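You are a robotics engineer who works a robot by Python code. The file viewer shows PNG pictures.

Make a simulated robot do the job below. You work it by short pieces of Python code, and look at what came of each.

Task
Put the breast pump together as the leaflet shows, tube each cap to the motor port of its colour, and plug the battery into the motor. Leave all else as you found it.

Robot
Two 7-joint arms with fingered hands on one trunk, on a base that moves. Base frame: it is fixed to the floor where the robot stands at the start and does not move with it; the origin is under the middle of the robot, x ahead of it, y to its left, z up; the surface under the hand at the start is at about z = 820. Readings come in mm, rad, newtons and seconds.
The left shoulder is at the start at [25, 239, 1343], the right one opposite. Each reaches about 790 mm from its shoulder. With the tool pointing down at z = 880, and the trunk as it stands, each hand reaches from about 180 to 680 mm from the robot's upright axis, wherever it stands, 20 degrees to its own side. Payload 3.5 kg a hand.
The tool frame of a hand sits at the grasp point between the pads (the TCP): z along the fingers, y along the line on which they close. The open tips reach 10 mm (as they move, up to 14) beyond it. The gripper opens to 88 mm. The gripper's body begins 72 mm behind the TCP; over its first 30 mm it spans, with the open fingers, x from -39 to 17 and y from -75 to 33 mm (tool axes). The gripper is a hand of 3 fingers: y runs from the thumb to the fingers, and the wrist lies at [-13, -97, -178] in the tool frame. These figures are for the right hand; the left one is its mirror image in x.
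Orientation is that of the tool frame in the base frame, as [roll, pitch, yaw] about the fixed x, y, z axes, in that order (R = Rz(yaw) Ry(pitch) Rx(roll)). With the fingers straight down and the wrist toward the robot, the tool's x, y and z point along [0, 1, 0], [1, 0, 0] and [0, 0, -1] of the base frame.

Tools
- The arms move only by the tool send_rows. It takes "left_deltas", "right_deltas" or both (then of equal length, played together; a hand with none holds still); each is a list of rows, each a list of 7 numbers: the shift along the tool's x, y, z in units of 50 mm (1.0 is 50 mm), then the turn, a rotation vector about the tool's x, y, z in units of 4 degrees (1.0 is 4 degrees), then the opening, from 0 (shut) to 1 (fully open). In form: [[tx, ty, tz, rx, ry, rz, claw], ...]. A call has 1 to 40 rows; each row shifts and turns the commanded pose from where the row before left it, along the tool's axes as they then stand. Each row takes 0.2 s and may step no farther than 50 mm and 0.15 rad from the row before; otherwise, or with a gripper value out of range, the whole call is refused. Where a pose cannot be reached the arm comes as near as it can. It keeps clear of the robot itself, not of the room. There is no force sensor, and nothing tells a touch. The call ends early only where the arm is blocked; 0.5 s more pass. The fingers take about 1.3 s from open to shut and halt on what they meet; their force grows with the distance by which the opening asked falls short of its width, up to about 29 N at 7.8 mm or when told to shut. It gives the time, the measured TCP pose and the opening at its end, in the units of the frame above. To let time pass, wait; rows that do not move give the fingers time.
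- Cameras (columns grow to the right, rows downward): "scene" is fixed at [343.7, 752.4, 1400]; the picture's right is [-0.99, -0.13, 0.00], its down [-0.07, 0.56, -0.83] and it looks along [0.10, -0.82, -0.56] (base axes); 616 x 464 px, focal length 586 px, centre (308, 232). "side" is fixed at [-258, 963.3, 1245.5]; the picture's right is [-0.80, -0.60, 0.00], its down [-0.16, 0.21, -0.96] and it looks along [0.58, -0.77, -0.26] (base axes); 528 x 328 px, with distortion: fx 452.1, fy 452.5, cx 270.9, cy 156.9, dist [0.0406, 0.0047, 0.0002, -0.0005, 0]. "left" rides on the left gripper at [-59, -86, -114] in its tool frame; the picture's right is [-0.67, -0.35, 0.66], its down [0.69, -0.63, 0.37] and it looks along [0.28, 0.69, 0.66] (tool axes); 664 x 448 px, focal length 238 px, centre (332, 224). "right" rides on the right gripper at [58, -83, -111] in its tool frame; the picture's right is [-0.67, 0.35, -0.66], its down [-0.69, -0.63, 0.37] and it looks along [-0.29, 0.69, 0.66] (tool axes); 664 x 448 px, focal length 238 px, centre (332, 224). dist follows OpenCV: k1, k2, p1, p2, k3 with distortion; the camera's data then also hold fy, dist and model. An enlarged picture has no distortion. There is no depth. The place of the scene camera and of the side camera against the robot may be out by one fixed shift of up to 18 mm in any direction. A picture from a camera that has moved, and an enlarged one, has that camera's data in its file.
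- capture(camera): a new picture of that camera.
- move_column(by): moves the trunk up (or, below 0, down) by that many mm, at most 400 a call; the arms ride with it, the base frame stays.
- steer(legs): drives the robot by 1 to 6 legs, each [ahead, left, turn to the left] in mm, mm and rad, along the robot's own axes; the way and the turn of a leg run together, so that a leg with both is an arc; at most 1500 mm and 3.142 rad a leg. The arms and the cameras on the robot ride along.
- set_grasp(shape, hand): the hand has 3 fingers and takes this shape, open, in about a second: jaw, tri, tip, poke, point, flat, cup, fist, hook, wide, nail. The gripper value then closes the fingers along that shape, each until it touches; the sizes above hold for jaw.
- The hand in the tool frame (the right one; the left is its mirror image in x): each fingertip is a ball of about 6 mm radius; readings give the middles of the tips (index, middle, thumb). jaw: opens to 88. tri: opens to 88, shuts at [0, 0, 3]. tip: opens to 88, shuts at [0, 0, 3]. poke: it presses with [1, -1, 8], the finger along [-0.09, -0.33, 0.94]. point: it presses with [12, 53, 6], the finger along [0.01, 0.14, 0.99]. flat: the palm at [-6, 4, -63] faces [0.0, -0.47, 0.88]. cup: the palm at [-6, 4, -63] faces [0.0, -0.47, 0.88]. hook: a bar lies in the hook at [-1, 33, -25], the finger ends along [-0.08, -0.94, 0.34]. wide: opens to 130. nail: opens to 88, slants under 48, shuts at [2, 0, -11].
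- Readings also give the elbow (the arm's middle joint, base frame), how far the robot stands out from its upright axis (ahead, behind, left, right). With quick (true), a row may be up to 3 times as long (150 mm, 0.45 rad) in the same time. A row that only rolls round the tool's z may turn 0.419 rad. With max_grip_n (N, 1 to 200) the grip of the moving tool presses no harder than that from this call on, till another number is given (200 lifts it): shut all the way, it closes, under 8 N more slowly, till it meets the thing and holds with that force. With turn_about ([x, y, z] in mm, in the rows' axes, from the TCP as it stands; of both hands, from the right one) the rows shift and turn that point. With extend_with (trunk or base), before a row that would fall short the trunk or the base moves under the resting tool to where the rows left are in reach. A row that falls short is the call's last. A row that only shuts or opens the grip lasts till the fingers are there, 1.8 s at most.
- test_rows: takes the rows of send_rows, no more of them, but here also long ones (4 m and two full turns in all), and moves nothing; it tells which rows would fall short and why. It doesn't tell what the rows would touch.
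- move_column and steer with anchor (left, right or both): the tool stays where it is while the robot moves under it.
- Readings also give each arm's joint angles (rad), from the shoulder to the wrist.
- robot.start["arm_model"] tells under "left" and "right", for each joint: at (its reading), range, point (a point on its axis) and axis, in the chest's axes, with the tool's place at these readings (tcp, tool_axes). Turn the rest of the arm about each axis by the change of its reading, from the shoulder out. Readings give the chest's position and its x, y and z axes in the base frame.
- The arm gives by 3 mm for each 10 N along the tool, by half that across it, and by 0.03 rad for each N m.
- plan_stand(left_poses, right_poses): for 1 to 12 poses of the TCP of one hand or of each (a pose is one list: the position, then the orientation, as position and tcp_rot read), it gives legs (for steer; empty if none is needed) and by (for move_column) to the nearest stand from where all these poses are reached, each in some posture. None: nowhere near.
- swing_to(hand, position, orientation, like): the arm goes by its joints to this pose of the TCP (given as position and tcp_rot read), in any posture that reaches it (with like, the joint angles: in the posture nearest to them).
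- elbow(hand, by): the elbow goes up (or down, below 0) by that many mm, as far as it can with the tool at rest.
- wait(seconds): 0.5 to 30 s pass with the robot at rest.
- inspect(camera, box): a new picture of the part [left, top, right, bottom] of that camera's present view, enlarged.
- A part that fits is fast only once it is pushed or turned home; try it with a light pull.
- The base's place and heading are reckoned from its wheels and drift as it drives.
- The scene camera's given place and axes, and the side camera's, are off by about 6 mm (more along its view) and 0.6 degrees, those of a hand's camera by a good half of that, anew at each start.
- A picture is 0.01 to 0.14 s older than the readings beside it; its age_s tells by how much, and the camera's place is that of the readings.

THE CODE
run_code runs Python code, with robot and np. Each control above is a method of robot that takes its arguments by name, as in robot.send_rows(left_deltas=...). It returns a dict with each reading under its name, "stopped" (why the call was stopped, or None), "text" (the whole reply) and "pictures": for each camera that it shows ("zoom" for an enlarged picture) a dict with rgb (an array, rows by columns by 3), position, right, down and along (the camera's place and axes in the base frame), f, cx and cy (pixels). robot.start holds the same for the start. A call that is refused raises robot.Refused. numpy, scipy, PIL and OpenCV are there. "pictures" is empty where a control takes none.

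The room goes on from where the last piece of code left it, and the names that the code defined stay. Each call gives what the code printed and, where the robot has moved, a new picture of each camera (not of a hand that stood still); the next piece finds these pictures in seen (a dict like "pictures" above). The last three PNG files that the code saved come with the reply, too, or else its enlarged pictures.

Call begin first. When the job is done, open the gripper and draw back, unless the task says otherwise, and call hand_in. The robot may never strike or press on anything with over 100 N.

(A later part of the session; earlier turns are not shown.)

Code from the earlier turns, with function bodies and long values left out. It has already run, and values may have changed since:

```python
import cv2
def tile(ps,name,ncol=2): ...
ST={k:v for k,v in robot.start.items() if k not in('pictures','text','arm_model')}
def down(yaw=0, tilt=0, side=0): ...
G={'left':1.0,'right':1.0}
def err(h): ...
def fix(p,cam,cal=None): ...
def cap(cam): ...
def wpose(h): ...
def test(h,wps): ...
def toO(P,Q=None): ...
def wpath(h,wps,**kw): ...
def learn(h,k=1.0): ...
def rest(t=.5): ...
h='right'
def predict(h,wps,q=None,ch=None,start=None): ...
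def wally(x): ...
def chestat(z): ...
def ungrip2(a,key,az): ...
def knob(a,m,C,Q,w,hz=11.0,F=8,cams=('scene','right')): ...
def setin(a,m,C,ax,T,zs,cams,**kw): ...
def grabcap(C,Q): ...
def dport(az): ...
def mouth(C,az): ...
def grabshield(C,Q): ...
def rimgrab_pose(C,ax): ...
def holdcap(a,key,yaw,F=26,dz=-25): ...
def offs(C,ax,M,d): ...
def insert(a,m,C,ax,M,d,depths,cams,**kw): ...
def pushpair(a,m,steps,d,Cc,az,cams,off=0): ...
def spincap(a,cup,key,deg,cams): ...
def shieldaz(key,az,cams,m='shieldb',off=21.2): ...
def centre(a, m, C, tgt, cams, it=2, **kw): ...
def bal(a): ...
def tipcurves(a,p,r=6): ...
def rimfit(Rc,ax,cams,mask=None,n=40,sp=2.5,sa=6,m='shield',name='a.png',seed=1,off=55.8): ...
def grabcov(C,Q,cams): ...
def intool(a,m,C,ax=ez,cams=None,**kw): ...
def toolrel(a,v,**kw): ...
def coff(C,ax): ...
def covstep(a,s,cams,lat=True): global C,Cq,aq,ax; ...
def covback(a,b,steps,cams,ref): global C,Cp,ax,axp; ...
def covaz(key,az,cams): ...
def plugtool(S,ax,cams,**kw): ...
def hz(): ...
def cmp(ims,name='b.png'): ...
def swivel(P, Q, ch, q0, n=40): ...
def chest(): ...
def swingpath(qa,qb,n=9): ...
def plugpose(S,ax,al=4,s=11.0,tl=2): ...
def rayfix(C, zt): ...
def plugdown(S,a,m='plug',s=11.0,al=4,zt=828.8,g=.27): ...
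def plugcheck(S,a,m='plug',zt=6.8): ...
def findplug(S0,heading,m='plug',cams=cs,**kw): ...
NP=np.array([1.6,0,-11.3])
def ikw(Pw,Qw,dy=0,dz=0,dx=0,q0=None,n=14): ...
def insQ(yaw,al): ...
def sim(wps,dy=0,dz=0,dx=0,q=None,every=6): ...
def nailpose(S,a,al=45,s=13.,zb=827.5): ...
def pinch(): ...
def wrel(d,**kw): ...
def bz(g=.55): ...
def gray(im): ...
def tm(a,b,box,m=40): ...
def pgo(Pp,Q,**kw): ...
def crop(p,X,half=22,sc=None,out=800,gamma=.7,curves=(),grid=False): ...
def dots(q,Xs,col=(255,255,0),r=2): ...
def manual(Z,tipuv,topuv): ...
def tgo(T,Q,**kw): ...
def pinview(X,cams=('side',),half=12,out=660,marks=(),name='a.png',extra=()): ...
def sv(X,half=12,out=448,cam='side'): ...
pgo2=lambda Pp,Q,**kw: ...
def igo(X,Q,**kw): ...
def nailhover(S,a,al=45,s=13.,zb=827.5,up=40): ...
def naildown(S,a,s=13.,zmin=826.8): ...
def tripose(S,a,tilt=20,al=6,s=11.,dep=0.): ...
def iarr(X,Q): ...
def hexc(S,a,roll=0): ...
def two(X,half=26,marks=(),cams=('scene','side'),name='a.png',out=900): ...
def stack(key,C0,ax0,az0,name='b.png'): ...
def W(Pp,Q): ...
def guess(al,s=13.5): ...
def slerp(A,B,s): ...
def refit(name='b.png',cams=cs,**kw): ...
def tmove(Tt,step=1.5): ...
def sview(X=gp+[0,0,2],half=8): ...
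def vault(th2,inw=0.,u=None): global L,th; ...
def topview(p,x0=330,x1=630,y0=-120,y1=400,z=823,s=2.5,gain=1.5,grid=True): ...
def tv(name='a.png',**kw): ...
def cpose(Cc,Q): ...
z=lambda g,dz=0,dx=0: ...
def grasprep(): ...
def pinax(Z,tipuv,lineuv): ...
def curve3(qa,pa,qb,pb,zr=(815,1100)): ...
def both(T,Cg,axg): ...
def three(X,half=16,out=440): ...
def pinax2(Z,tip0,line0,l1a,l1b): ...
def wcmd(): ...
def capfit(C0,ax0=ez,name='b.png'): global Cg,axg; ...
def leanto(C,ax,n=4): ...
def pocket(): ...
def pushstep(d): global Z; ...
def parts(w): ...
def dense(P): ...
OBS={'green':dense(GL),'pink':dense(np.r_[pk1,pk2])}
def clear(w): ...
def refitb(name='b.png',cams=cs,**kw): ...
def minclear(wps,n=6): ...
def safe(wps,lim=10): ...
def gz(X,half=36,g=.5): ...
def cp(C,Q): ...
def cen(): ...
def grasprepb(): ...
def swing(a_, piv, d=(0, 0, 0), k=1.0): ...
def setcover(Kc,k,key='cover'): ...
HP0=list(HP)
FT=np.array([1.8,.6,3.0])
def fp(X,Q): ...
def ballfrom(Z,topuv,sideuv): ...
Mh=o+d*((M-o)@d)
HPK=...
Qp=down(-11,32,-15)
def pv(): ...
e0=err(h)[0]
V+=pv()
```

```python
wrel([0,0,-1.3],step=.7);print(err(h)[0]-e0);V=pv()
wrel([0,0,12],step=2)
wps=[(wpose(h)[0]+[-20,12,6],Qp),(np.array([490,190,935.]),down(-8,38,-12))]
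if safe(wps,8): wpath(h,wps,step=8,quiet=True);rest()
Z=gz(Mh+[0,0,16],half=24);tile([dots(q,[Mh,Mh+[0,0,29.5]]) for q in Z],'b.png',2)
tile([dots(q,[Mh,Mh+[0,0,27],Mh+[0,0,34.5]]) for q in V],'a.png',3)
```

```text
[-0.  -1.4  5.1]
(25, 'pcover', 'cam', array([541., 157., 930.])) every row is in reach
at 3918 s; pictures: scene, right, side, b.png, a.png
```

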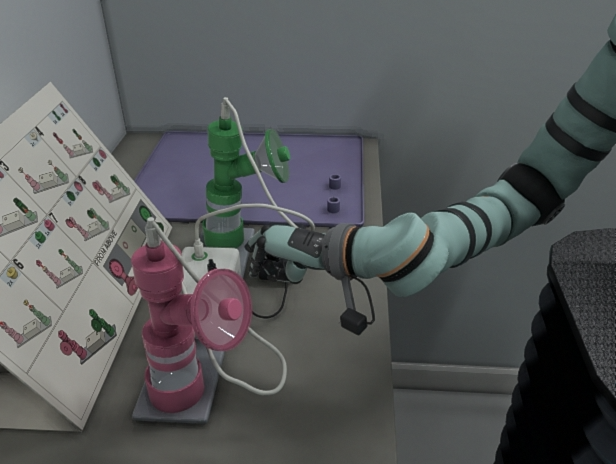

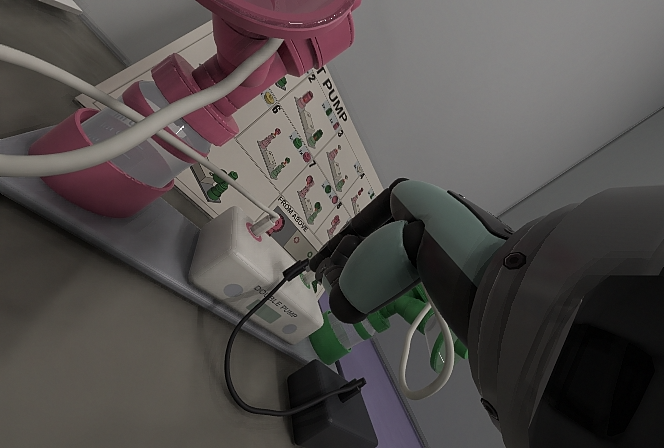

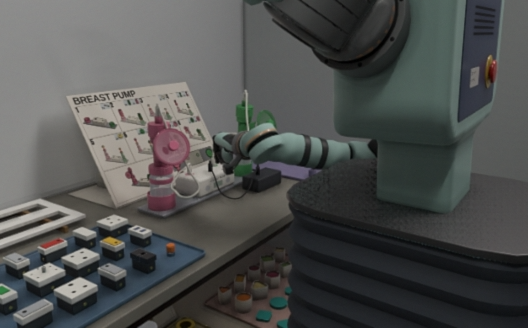

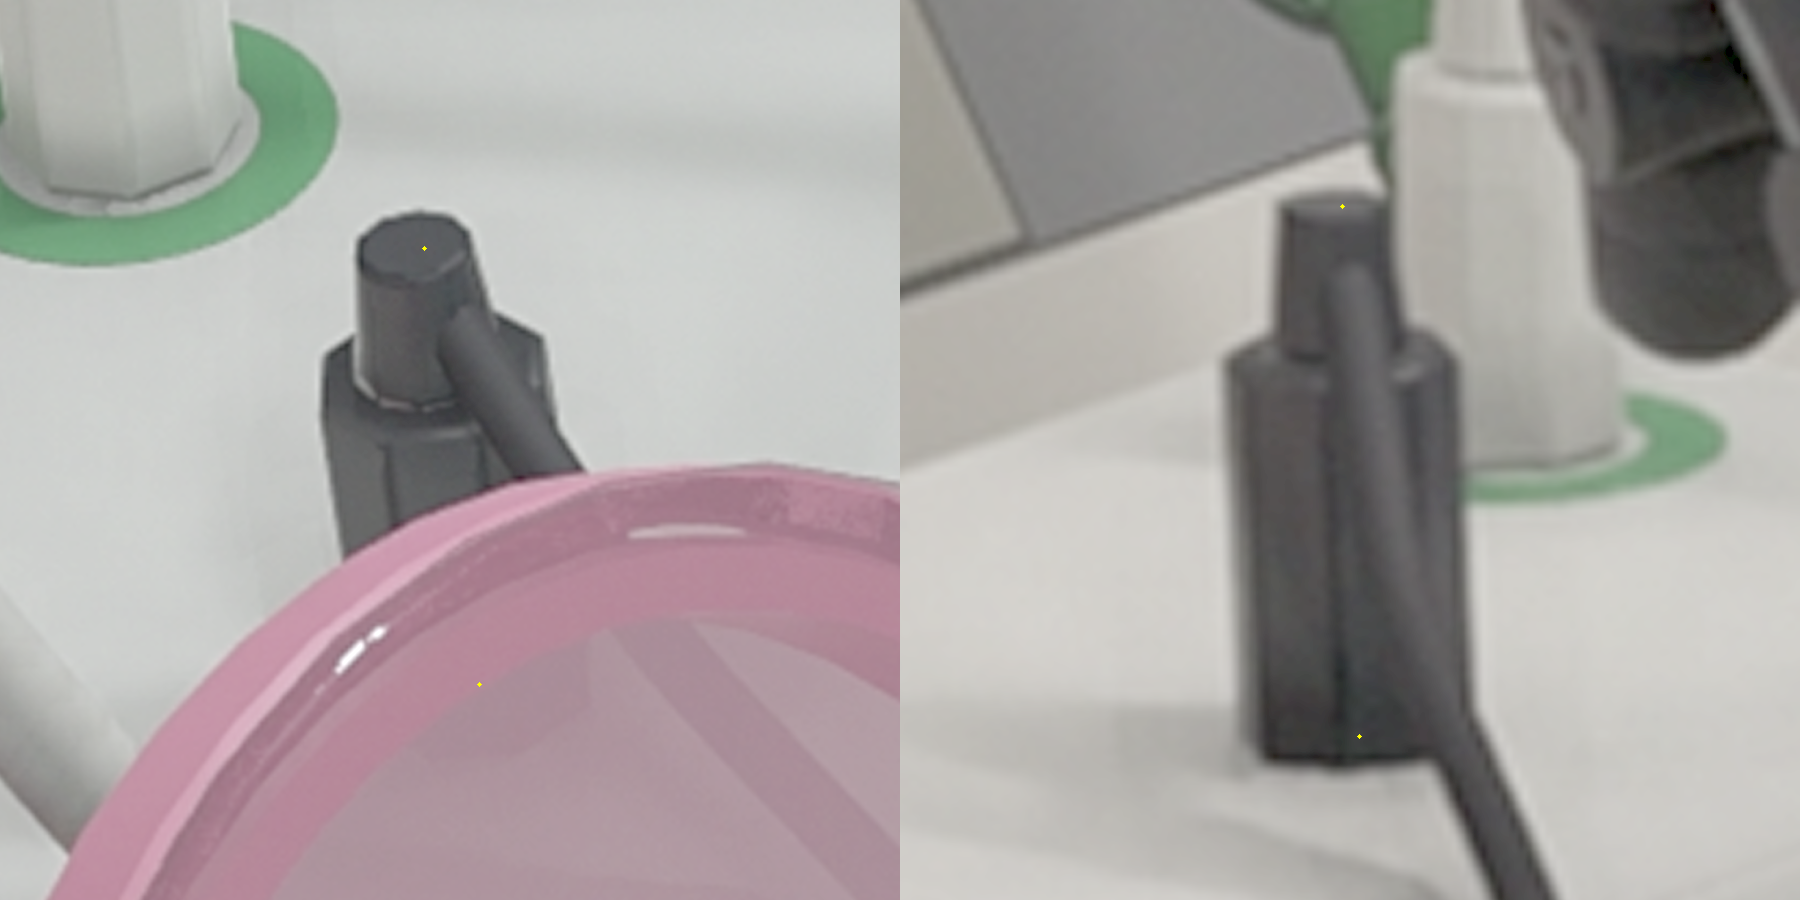

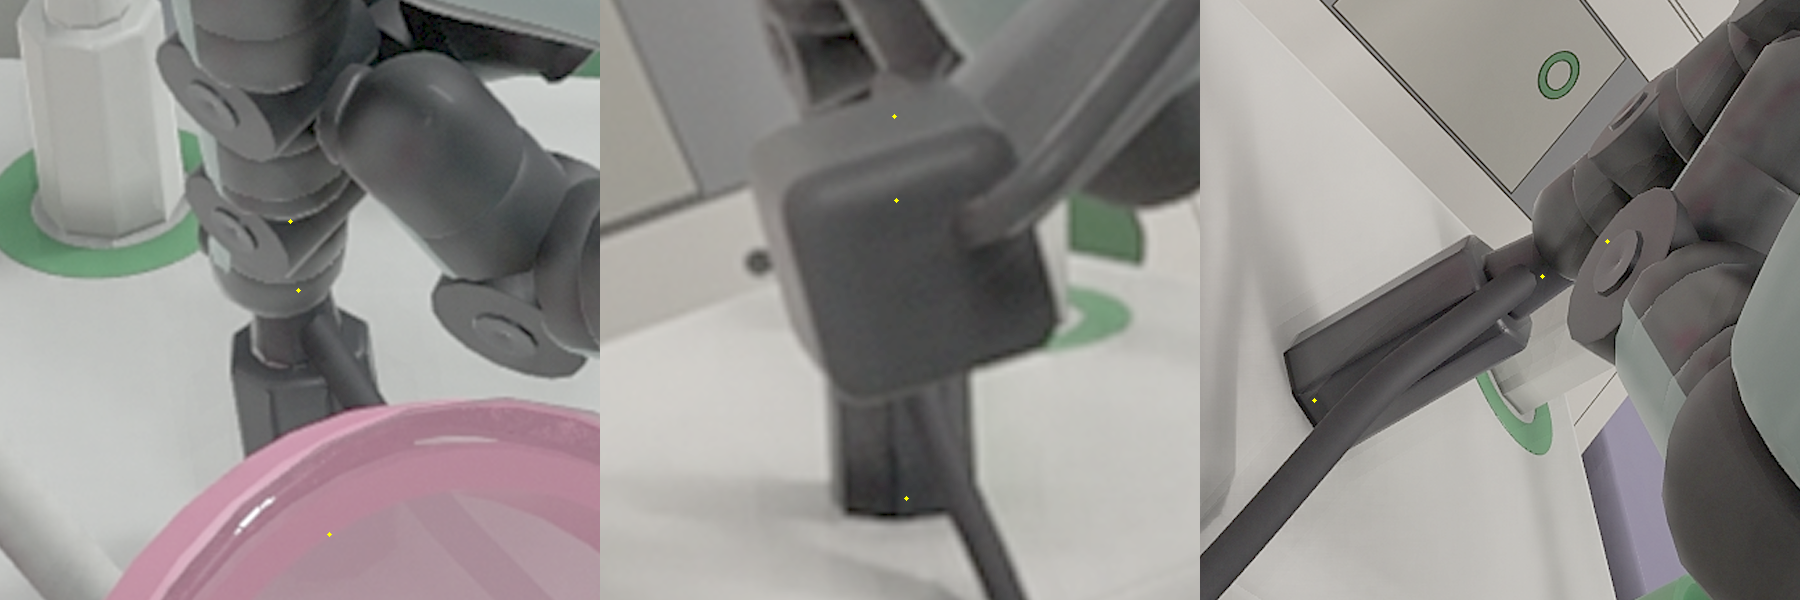

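```python
a=fix(robot.inspect(camera='scene',box=[90,90,490,391])['pictures']['zoom'],'scene')
b=fix(robot.inspect(camera='side',box=[120,70,420,256])['pictures']['zoom'],'side')
print(a['rgb'].shape,b['rgb'].shape)
tile([a],'a.png',1);tile([b],'b.png',1);tile([cap('scene'),cap('side'),cap('right')],'c.png',2)
print(wpose(h),G)
```

```text
(464, 616, 3) (328, 528, 3)
(array([490.9 , 187.77, 935.1 ]), array([[ 0.26,  0.78,  0.57],
       [ 0.95, -0.11, -0.29],
       [-0.16,  0.61, -0.77]])) {'left': 0.76, 'right': 1.0}
at 3918 s; pictures: a.png, b.png, c.png
```

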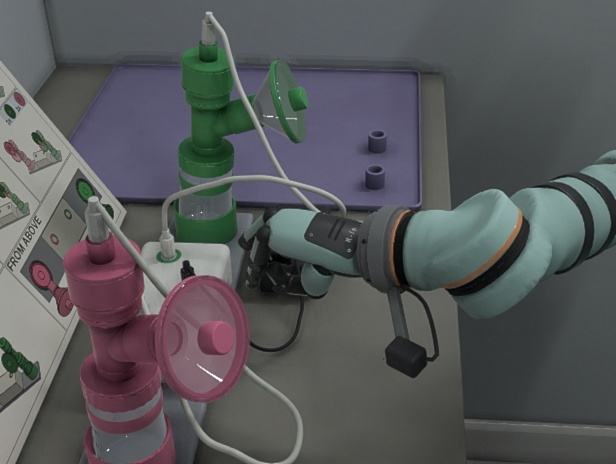

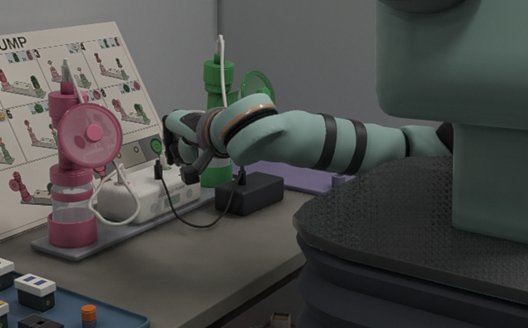

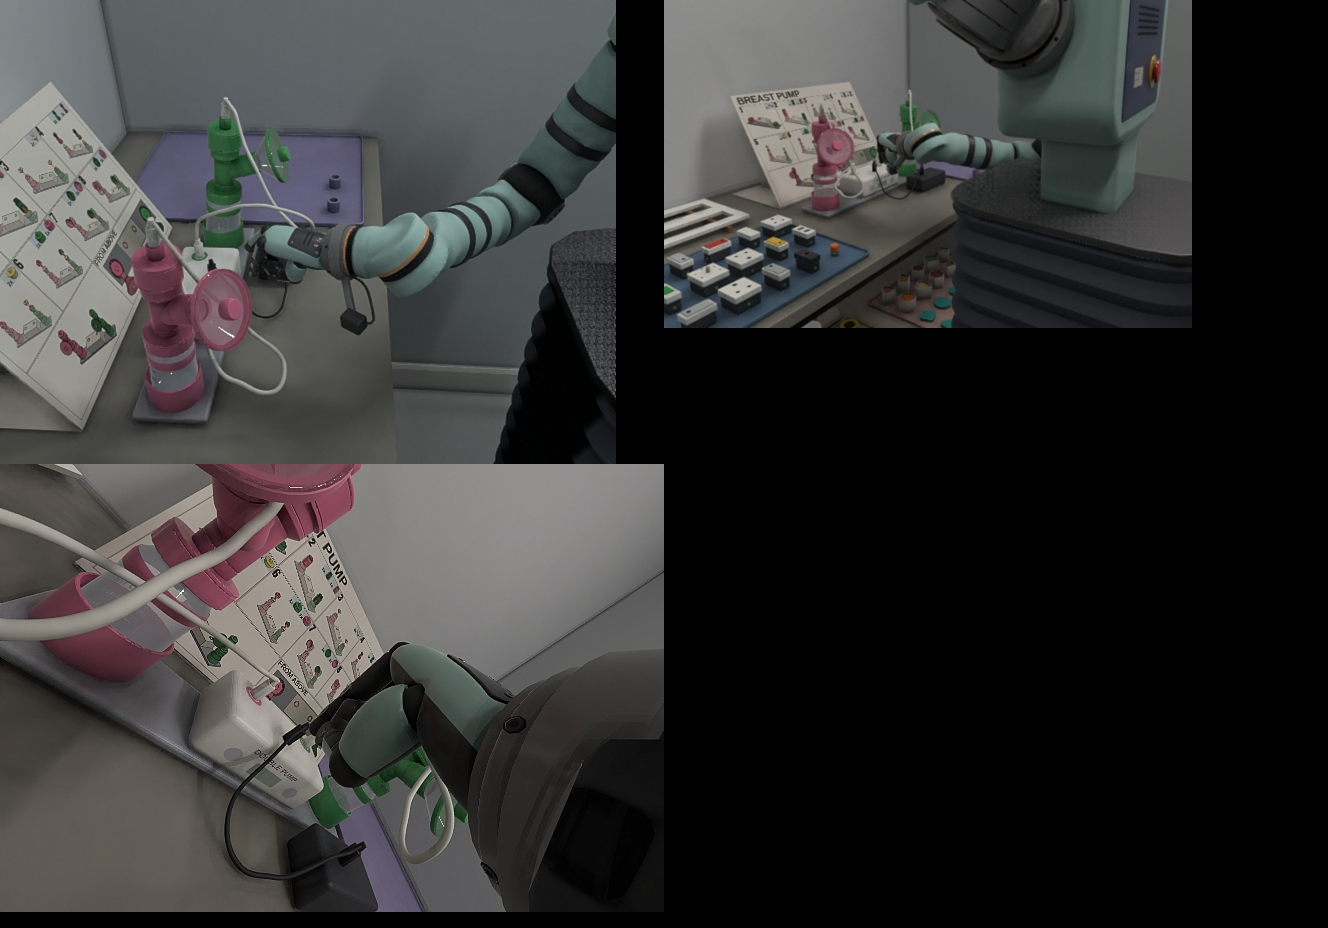

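```python
a=fix(robot.inspect(camera='side',box=[60,75,230,210])['pictures']['zoom'],'side')
b=fix(robot.inspect(camera='scene',box=[0,170,200,420])['pictures']['zoom'],'scene')
def big(p,s=2.5): return cv2.resize(np.asarray(p['rgb']),None,fx=s,fy=s,interpolation=cv2.INTER_CUBIC)
tile([big(a)],'a.png',1);tile([big(b)],'b.png',1)
import os;print([f for f in os.listdir('.') if f.endswith('png')])
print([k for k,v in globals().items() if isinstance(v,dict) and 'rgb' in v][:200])
```

```text
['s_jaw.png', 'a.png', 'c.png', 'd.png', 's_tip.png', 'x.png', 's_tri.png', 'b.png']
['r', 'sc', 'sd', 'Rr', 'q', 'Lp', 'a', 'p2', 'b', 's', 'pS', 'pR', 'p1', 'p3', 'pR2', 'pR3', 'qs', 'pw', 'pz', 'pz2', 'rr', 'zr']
at 3918 s; pictures: a.png, b.png
```

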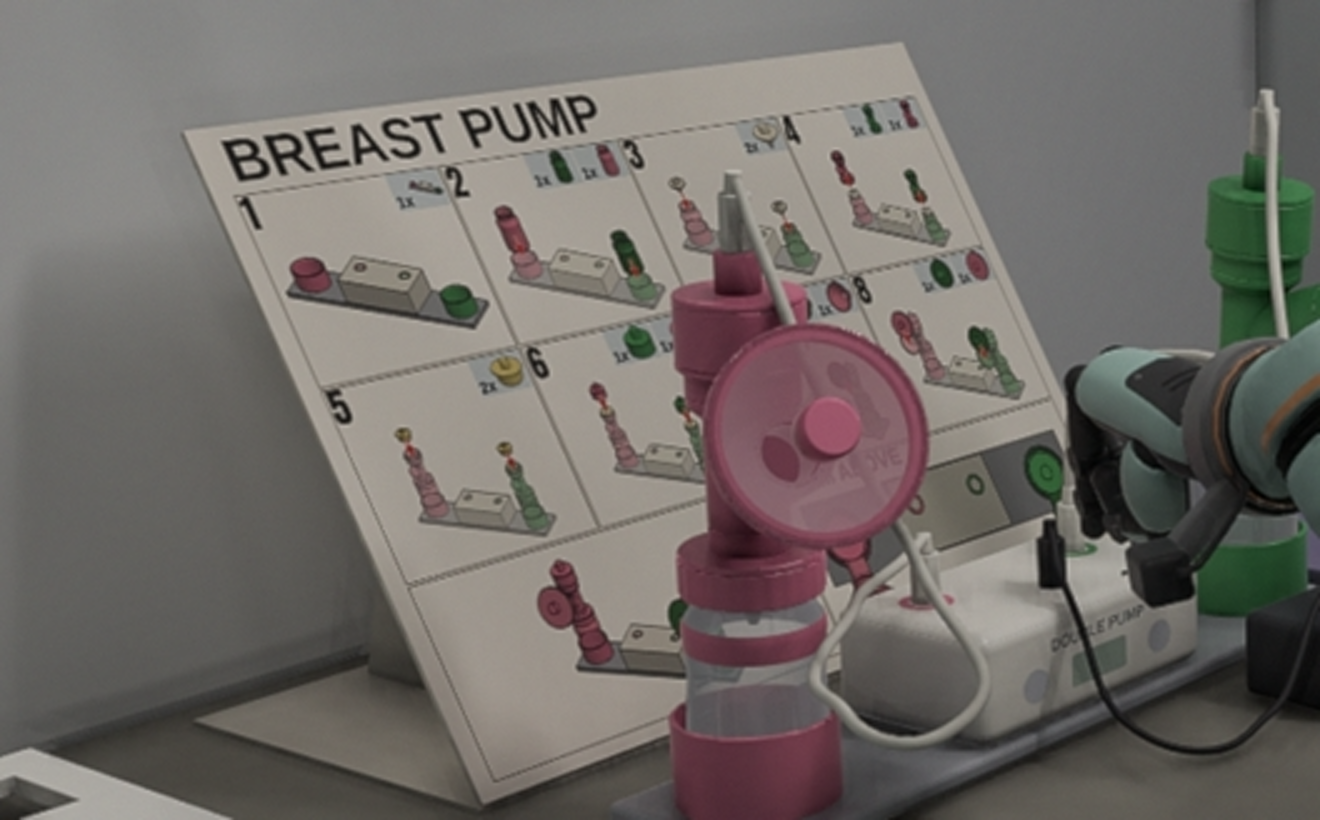

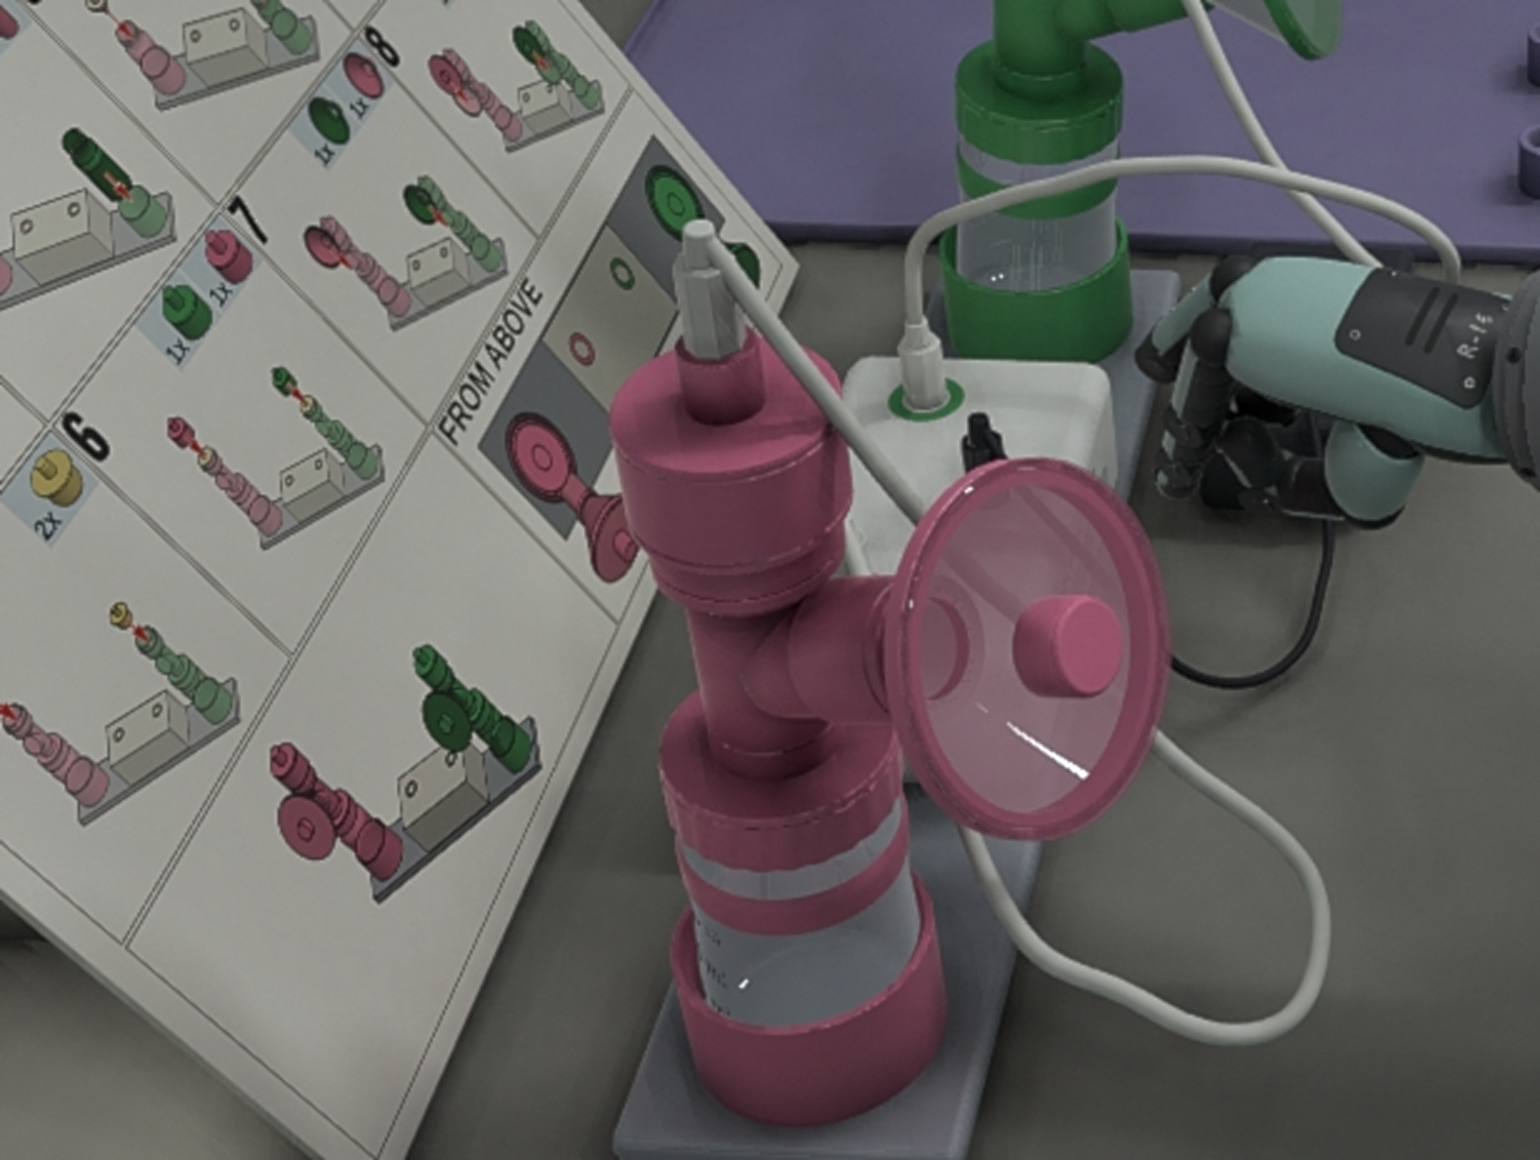

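```python
for k,O in OBS.items():
    print(k,O.shape)
    if 'cover' not in k: print(O[::max(1,len(O)//24)].round(0), np.linalg.norm(np.diff(O,axis=0),axis=1).sum())
print(HP0);print(HPK);print(FT,NP)
```

```text
green (120, 3)
[[ 594.   98.  938.]
 [ 579.  104.  956.]
 [ 562.  109.  968.]
 [ 536.  117.  982.]
 [ 517.  119.  987.]
 [ 499.  121.  990.]
 [ 480.  122.  988.]
 [ 466.  122.  985.]
 [ 452.  122.  980.]
 [ 439.  119.  969.]
 [ 433.  117.  962.]
 [ 429.  114.  955.]
 [ 432.  108.  945.]
 [ 436.  102.  938.]
 [ 445.   99.  936.]
 [ 456.   92.  940.]
 [ 468.   85.  945.]
 [ 483.   75.  958.]
 [ 495.   66.  970.]
 [ 510.   52.  989.]
 [ 519.   44. 1005.]
 [ 528.   36. 1021.]
 [ 535.   28. 1038.]
 [ 547.   15. 1058.]] 445.9817322322152
pink (110, 3)
[[ 562.  306. 1077.]
 [ 554.  307. 1063.]
 [ 545.  307. 1049.]
 [ 539.  307. 1038.]
 [ 531.  307. 1024.]
 [ 526.  307. 1014.]
 [ 520.  298.  993.]
 [ 515.  289.  972.]
 [ 504.  289.  961.]
 [ 487.  295.  949.]
 [ 473.  300.  940.]
 [ 461.  304.  934.]
 [ 448.  309.  928.]
 [ 443.  312.  920.]
 [ 438.  316.  908.]
 [ 435.  318.  898.]
 [ 442.  326.  892.]
 [ 450.  333.  885.]
 [ 456.  337.  887.]
 [ 465.  340.  895.]
 [ 471.  343.  900.]
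 [ 484.  339.  901.]
 [ 498.  334.  902.]
 [ 506.  327.  903.]
 [ 515.  316.  906.]
 [ 522.  307.  908.]
 [ 549.  263.  907.]
 [ 577.  219.  906.]] 476.98391998831164
cover (41, 3)
pcover (41, 3)
[('kn', [5, 25, -58], 14), ('kn2', [-12, 25, -58], 14), ('idx', [5, 30, -28], 9), ('back', [-5, -5, -85], 24), ('back2', [-8, -35, -110], 33), ('flange', [-10, -65, -140], 42), ('wrist', [-13, -97, -178], 45), ('cam', [58, -83, -111], 24), ('thumb', [3, -35, -45], 16)]
[('ik', [10, 25, -66], 9), ('mk', [-8, 28, -67], 9), ('ipr', [9, 22, -46], 8), ('mpr', [-7, 29, -46], 8), ('mp', [-6, 28, -25], 8), ('ip', [8, 18, -28], 8), ('back', [0, 8, -85], 22), ('back2', [-8, -35, -110], 33), ('flange', [-10, -65, -140], 42), ('wrist', [-13, -97, -178], 45), ('cam', [58, -83, -111], 24), ('thumb', [3, -35, -45], 16)]
[1.8 0.6 3. ] [  1.6   0.  -11.3]
at 3918 s; pictures: none, as the robot has not moved
```

```python
Q0=wpose(h)[1];Qs=down(15,38,0)
w1=[fp((420,195,965),Q0),fp((410,175,1050),down(0,38,-5)),fp((468,100,1035),Qs)]
print(safe(w1))
w2=[fp((478,101,970),Qs)]
print(clear(w2[0]))
w3=[fp(x,Qs) for x in ((500,150,985),(545,172,1003),(595,175,1010),(660,162,1000))]
for w in w3: print(clear(w))
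print(test(h,[toO(*w) for w in w1+w2+w3]))
o=predict(h,[toO(*w) for w in w1+w2+w3]);print(np.array([x[1] for x in o]).round(0)[::3])
```

```text
(56, 'green', 'mp', array([466., 190., 946.])) every row is in reach
True
green 14 ip | pink 171 ip | cover 64 mpr | pcover 182 ip
green 8 thumb | pink 133 ip | cover 94 back2 | pcover 135 ip
green 29 thumb | pink 120 ip | cover 99 flange | pcover 104 cam
green 43 thumb | pink 111 cam | cover 87 flange | pcover 85 cam
green 42 flange | pink 99 cam | cover 59 wrist | pcover 100 cam
every row is in reach
[[ 119.   19.  972.]
 [  92.   17.  965.]
 [  85.    1.  965.]
 [  91.  -19.  970.]
 [  97.  -70.  989.]
 [  98. -134. 1028.]
 [  94. -164. 1053.]
 [  85. -152. 1038.]
 [ 102. -130. 1026.]
 [ 133. -106. 1021.]
 [ 167.  -88. 1029.]
 [ 195.  -78. 1043.]
 [ 219.  -69. 1058.]
 [ 242.  -57. 1075.]]
at 3918 s; pictures: scene, side
```

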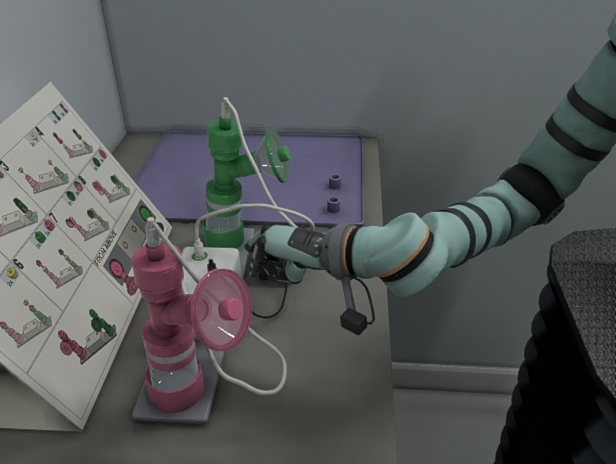

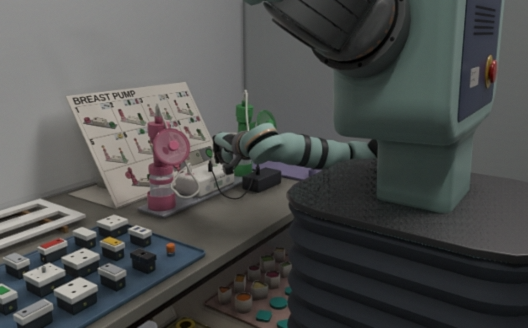

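```python
print(wally(np.array([100.,300.])))
wpath(h,w1,step=12,astep=3,quiet=True);rest();learn(h);print(wpose(h)[0],ST['right_elbow'])
X=np.array([510,90,980.]);Z=gz(X,120,.7);tile([dots(q,[OBS['green'][::4],[(478,101,970)]]) for q in Z],'a.png',2)
```

```text
[-482.97 -470.85]
[ 464.76   96.49 1038.8 ] [97.7, -165.6, 1055.5]
at 3924 s; pictures: scene, right, side, a.png
```

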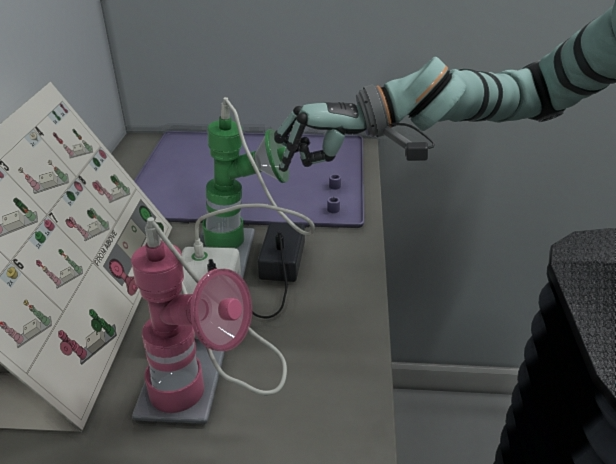

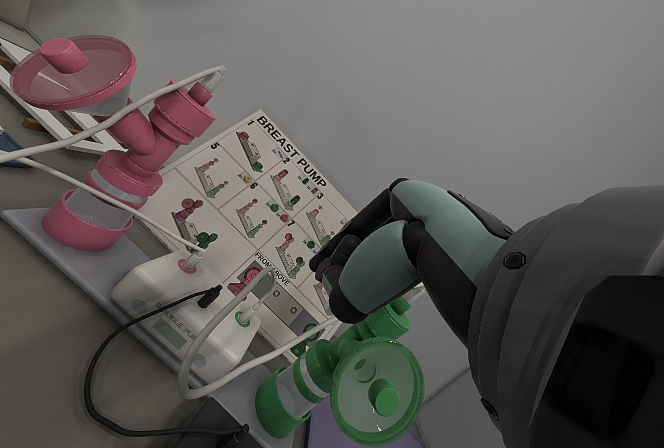

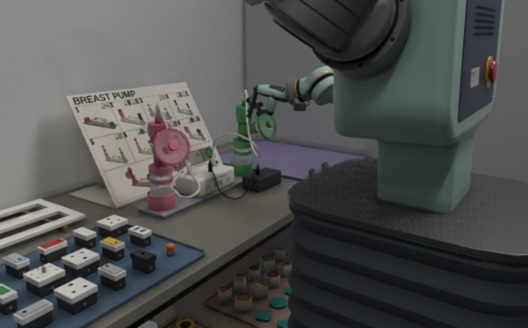

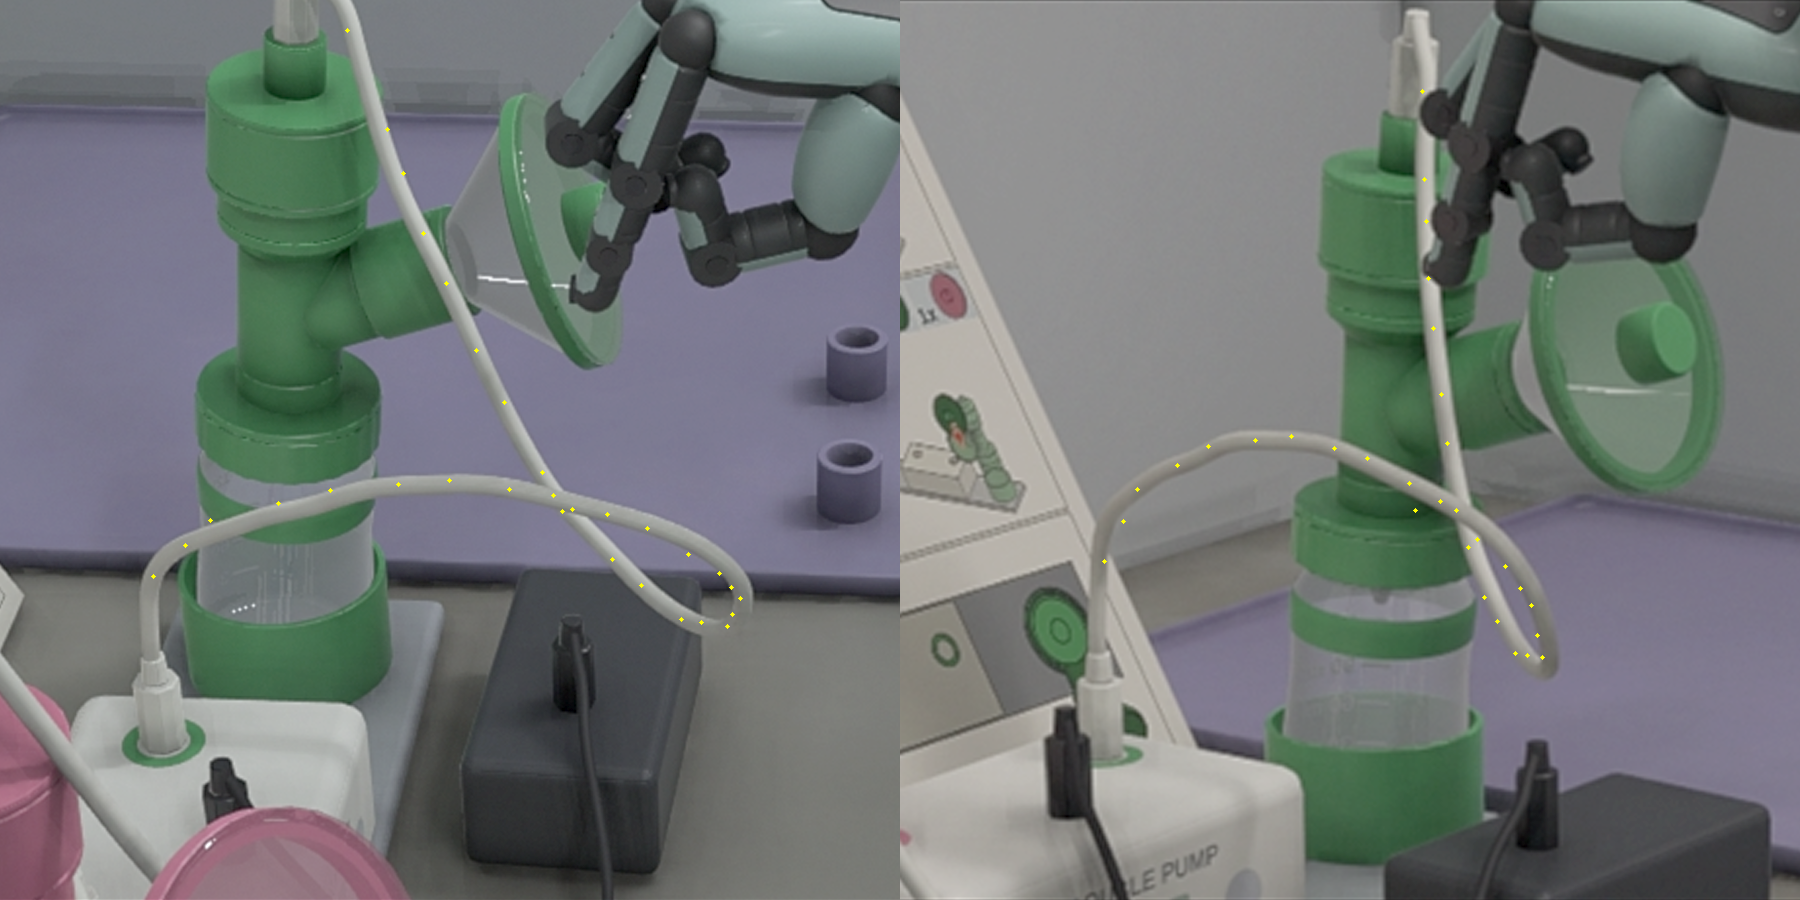

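```python
wpath(h,[fp((478,101,966),Qs)],step=8,astep=3,quiet=True);rest()
Z0=gz(X,120,.7)
wpath(h,[fp((490,135,975),Qs),fp((512,160,988),Qs)],step=6,astep=3,quiet=True);rest()
X=np.array([530,110,990.]);Z=gz(X,130,.7);tile(Z0+Z,'a.png',2)
```

```text
at 3930 s; pictures: scene, right, side, a.png
```

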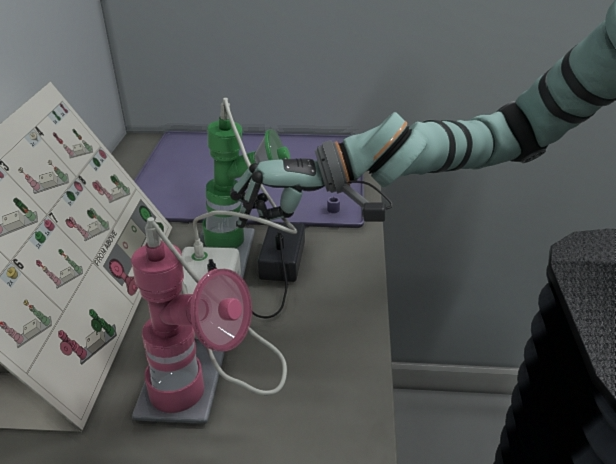

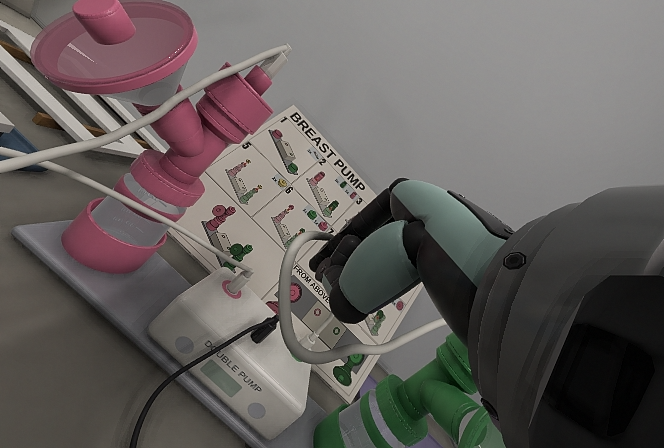

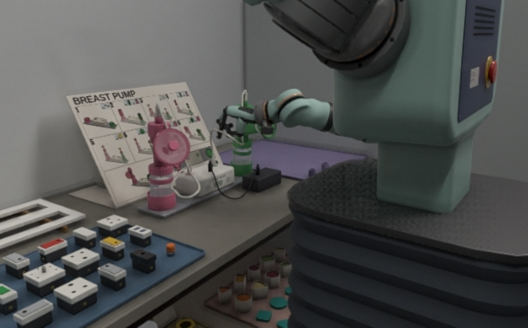

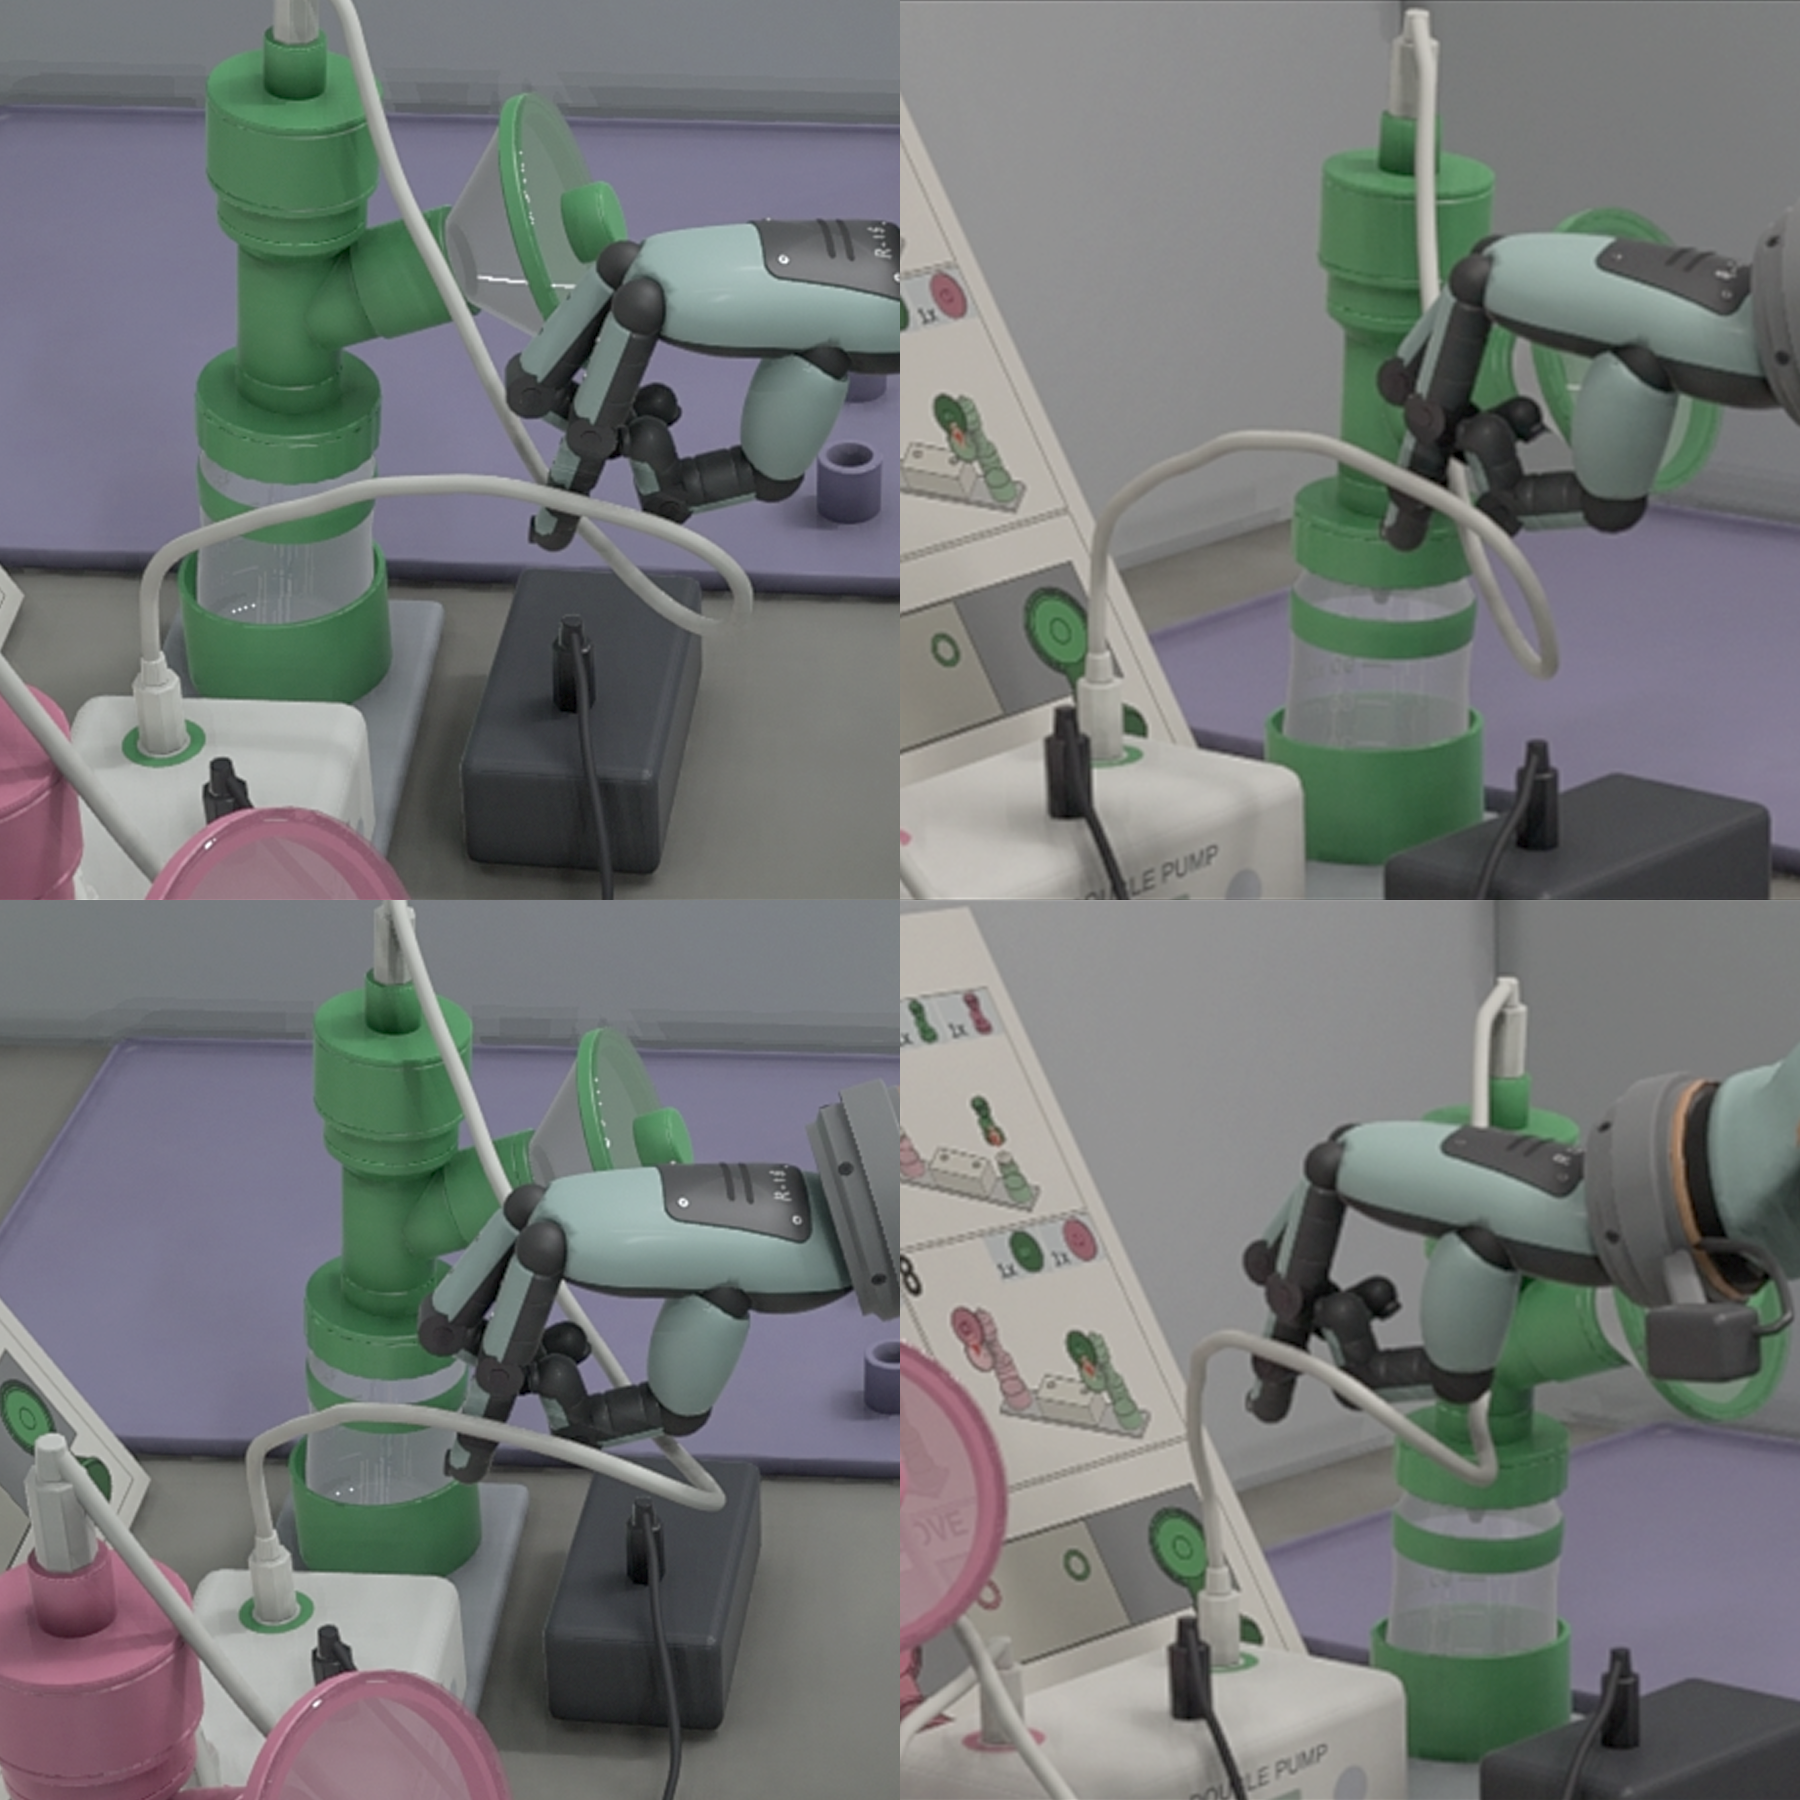

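```python
wpath(h,[fp((490,135,975),Qs),fp((478,103,968),Qs),fp((465,103,1060),Qs)],step=8,astep=3,quiet=True);rest()
Qr=insQ(30,68)
w=[(np.array([440,135,1075.]),slerp(Qs,Qr,.5)),(np.array([468,124,1060.]),Qr)]
HP=HP0
print(safe(w));print(Qr.round(2))
o=predict(h,[toO(*x) for x in w]);print(np.array([x[1] for x in o]).round(0)[::3])
X=np.array([510,90,980.]);Z=gz(X,120,.7);tile([dots(q,[OBS['green'][::4]]) for q in Z],'a.png',2)
```

```text
(90, 'green', 'idx', array([ 468.,  124., 1060.])) every row is in reach
True
[[ 0.8   0.5   0.32]
 [ 0.46 -0.87  0.19]
 [ 0.37  0.   -0.93]]
[[ 113. -157. 1050.]
 [ 121. -122. 1023.]
 [ 129.  -78. 1000.]
 [ 135.  -28.  984.]
 [ 139.   20.  976.]
 [ 144.   57.  978.]
 [ 151.   91.  984.]
 [ 159.  121.  995.]]
at 3935 s; pictures: scene, right, side, a.png
```

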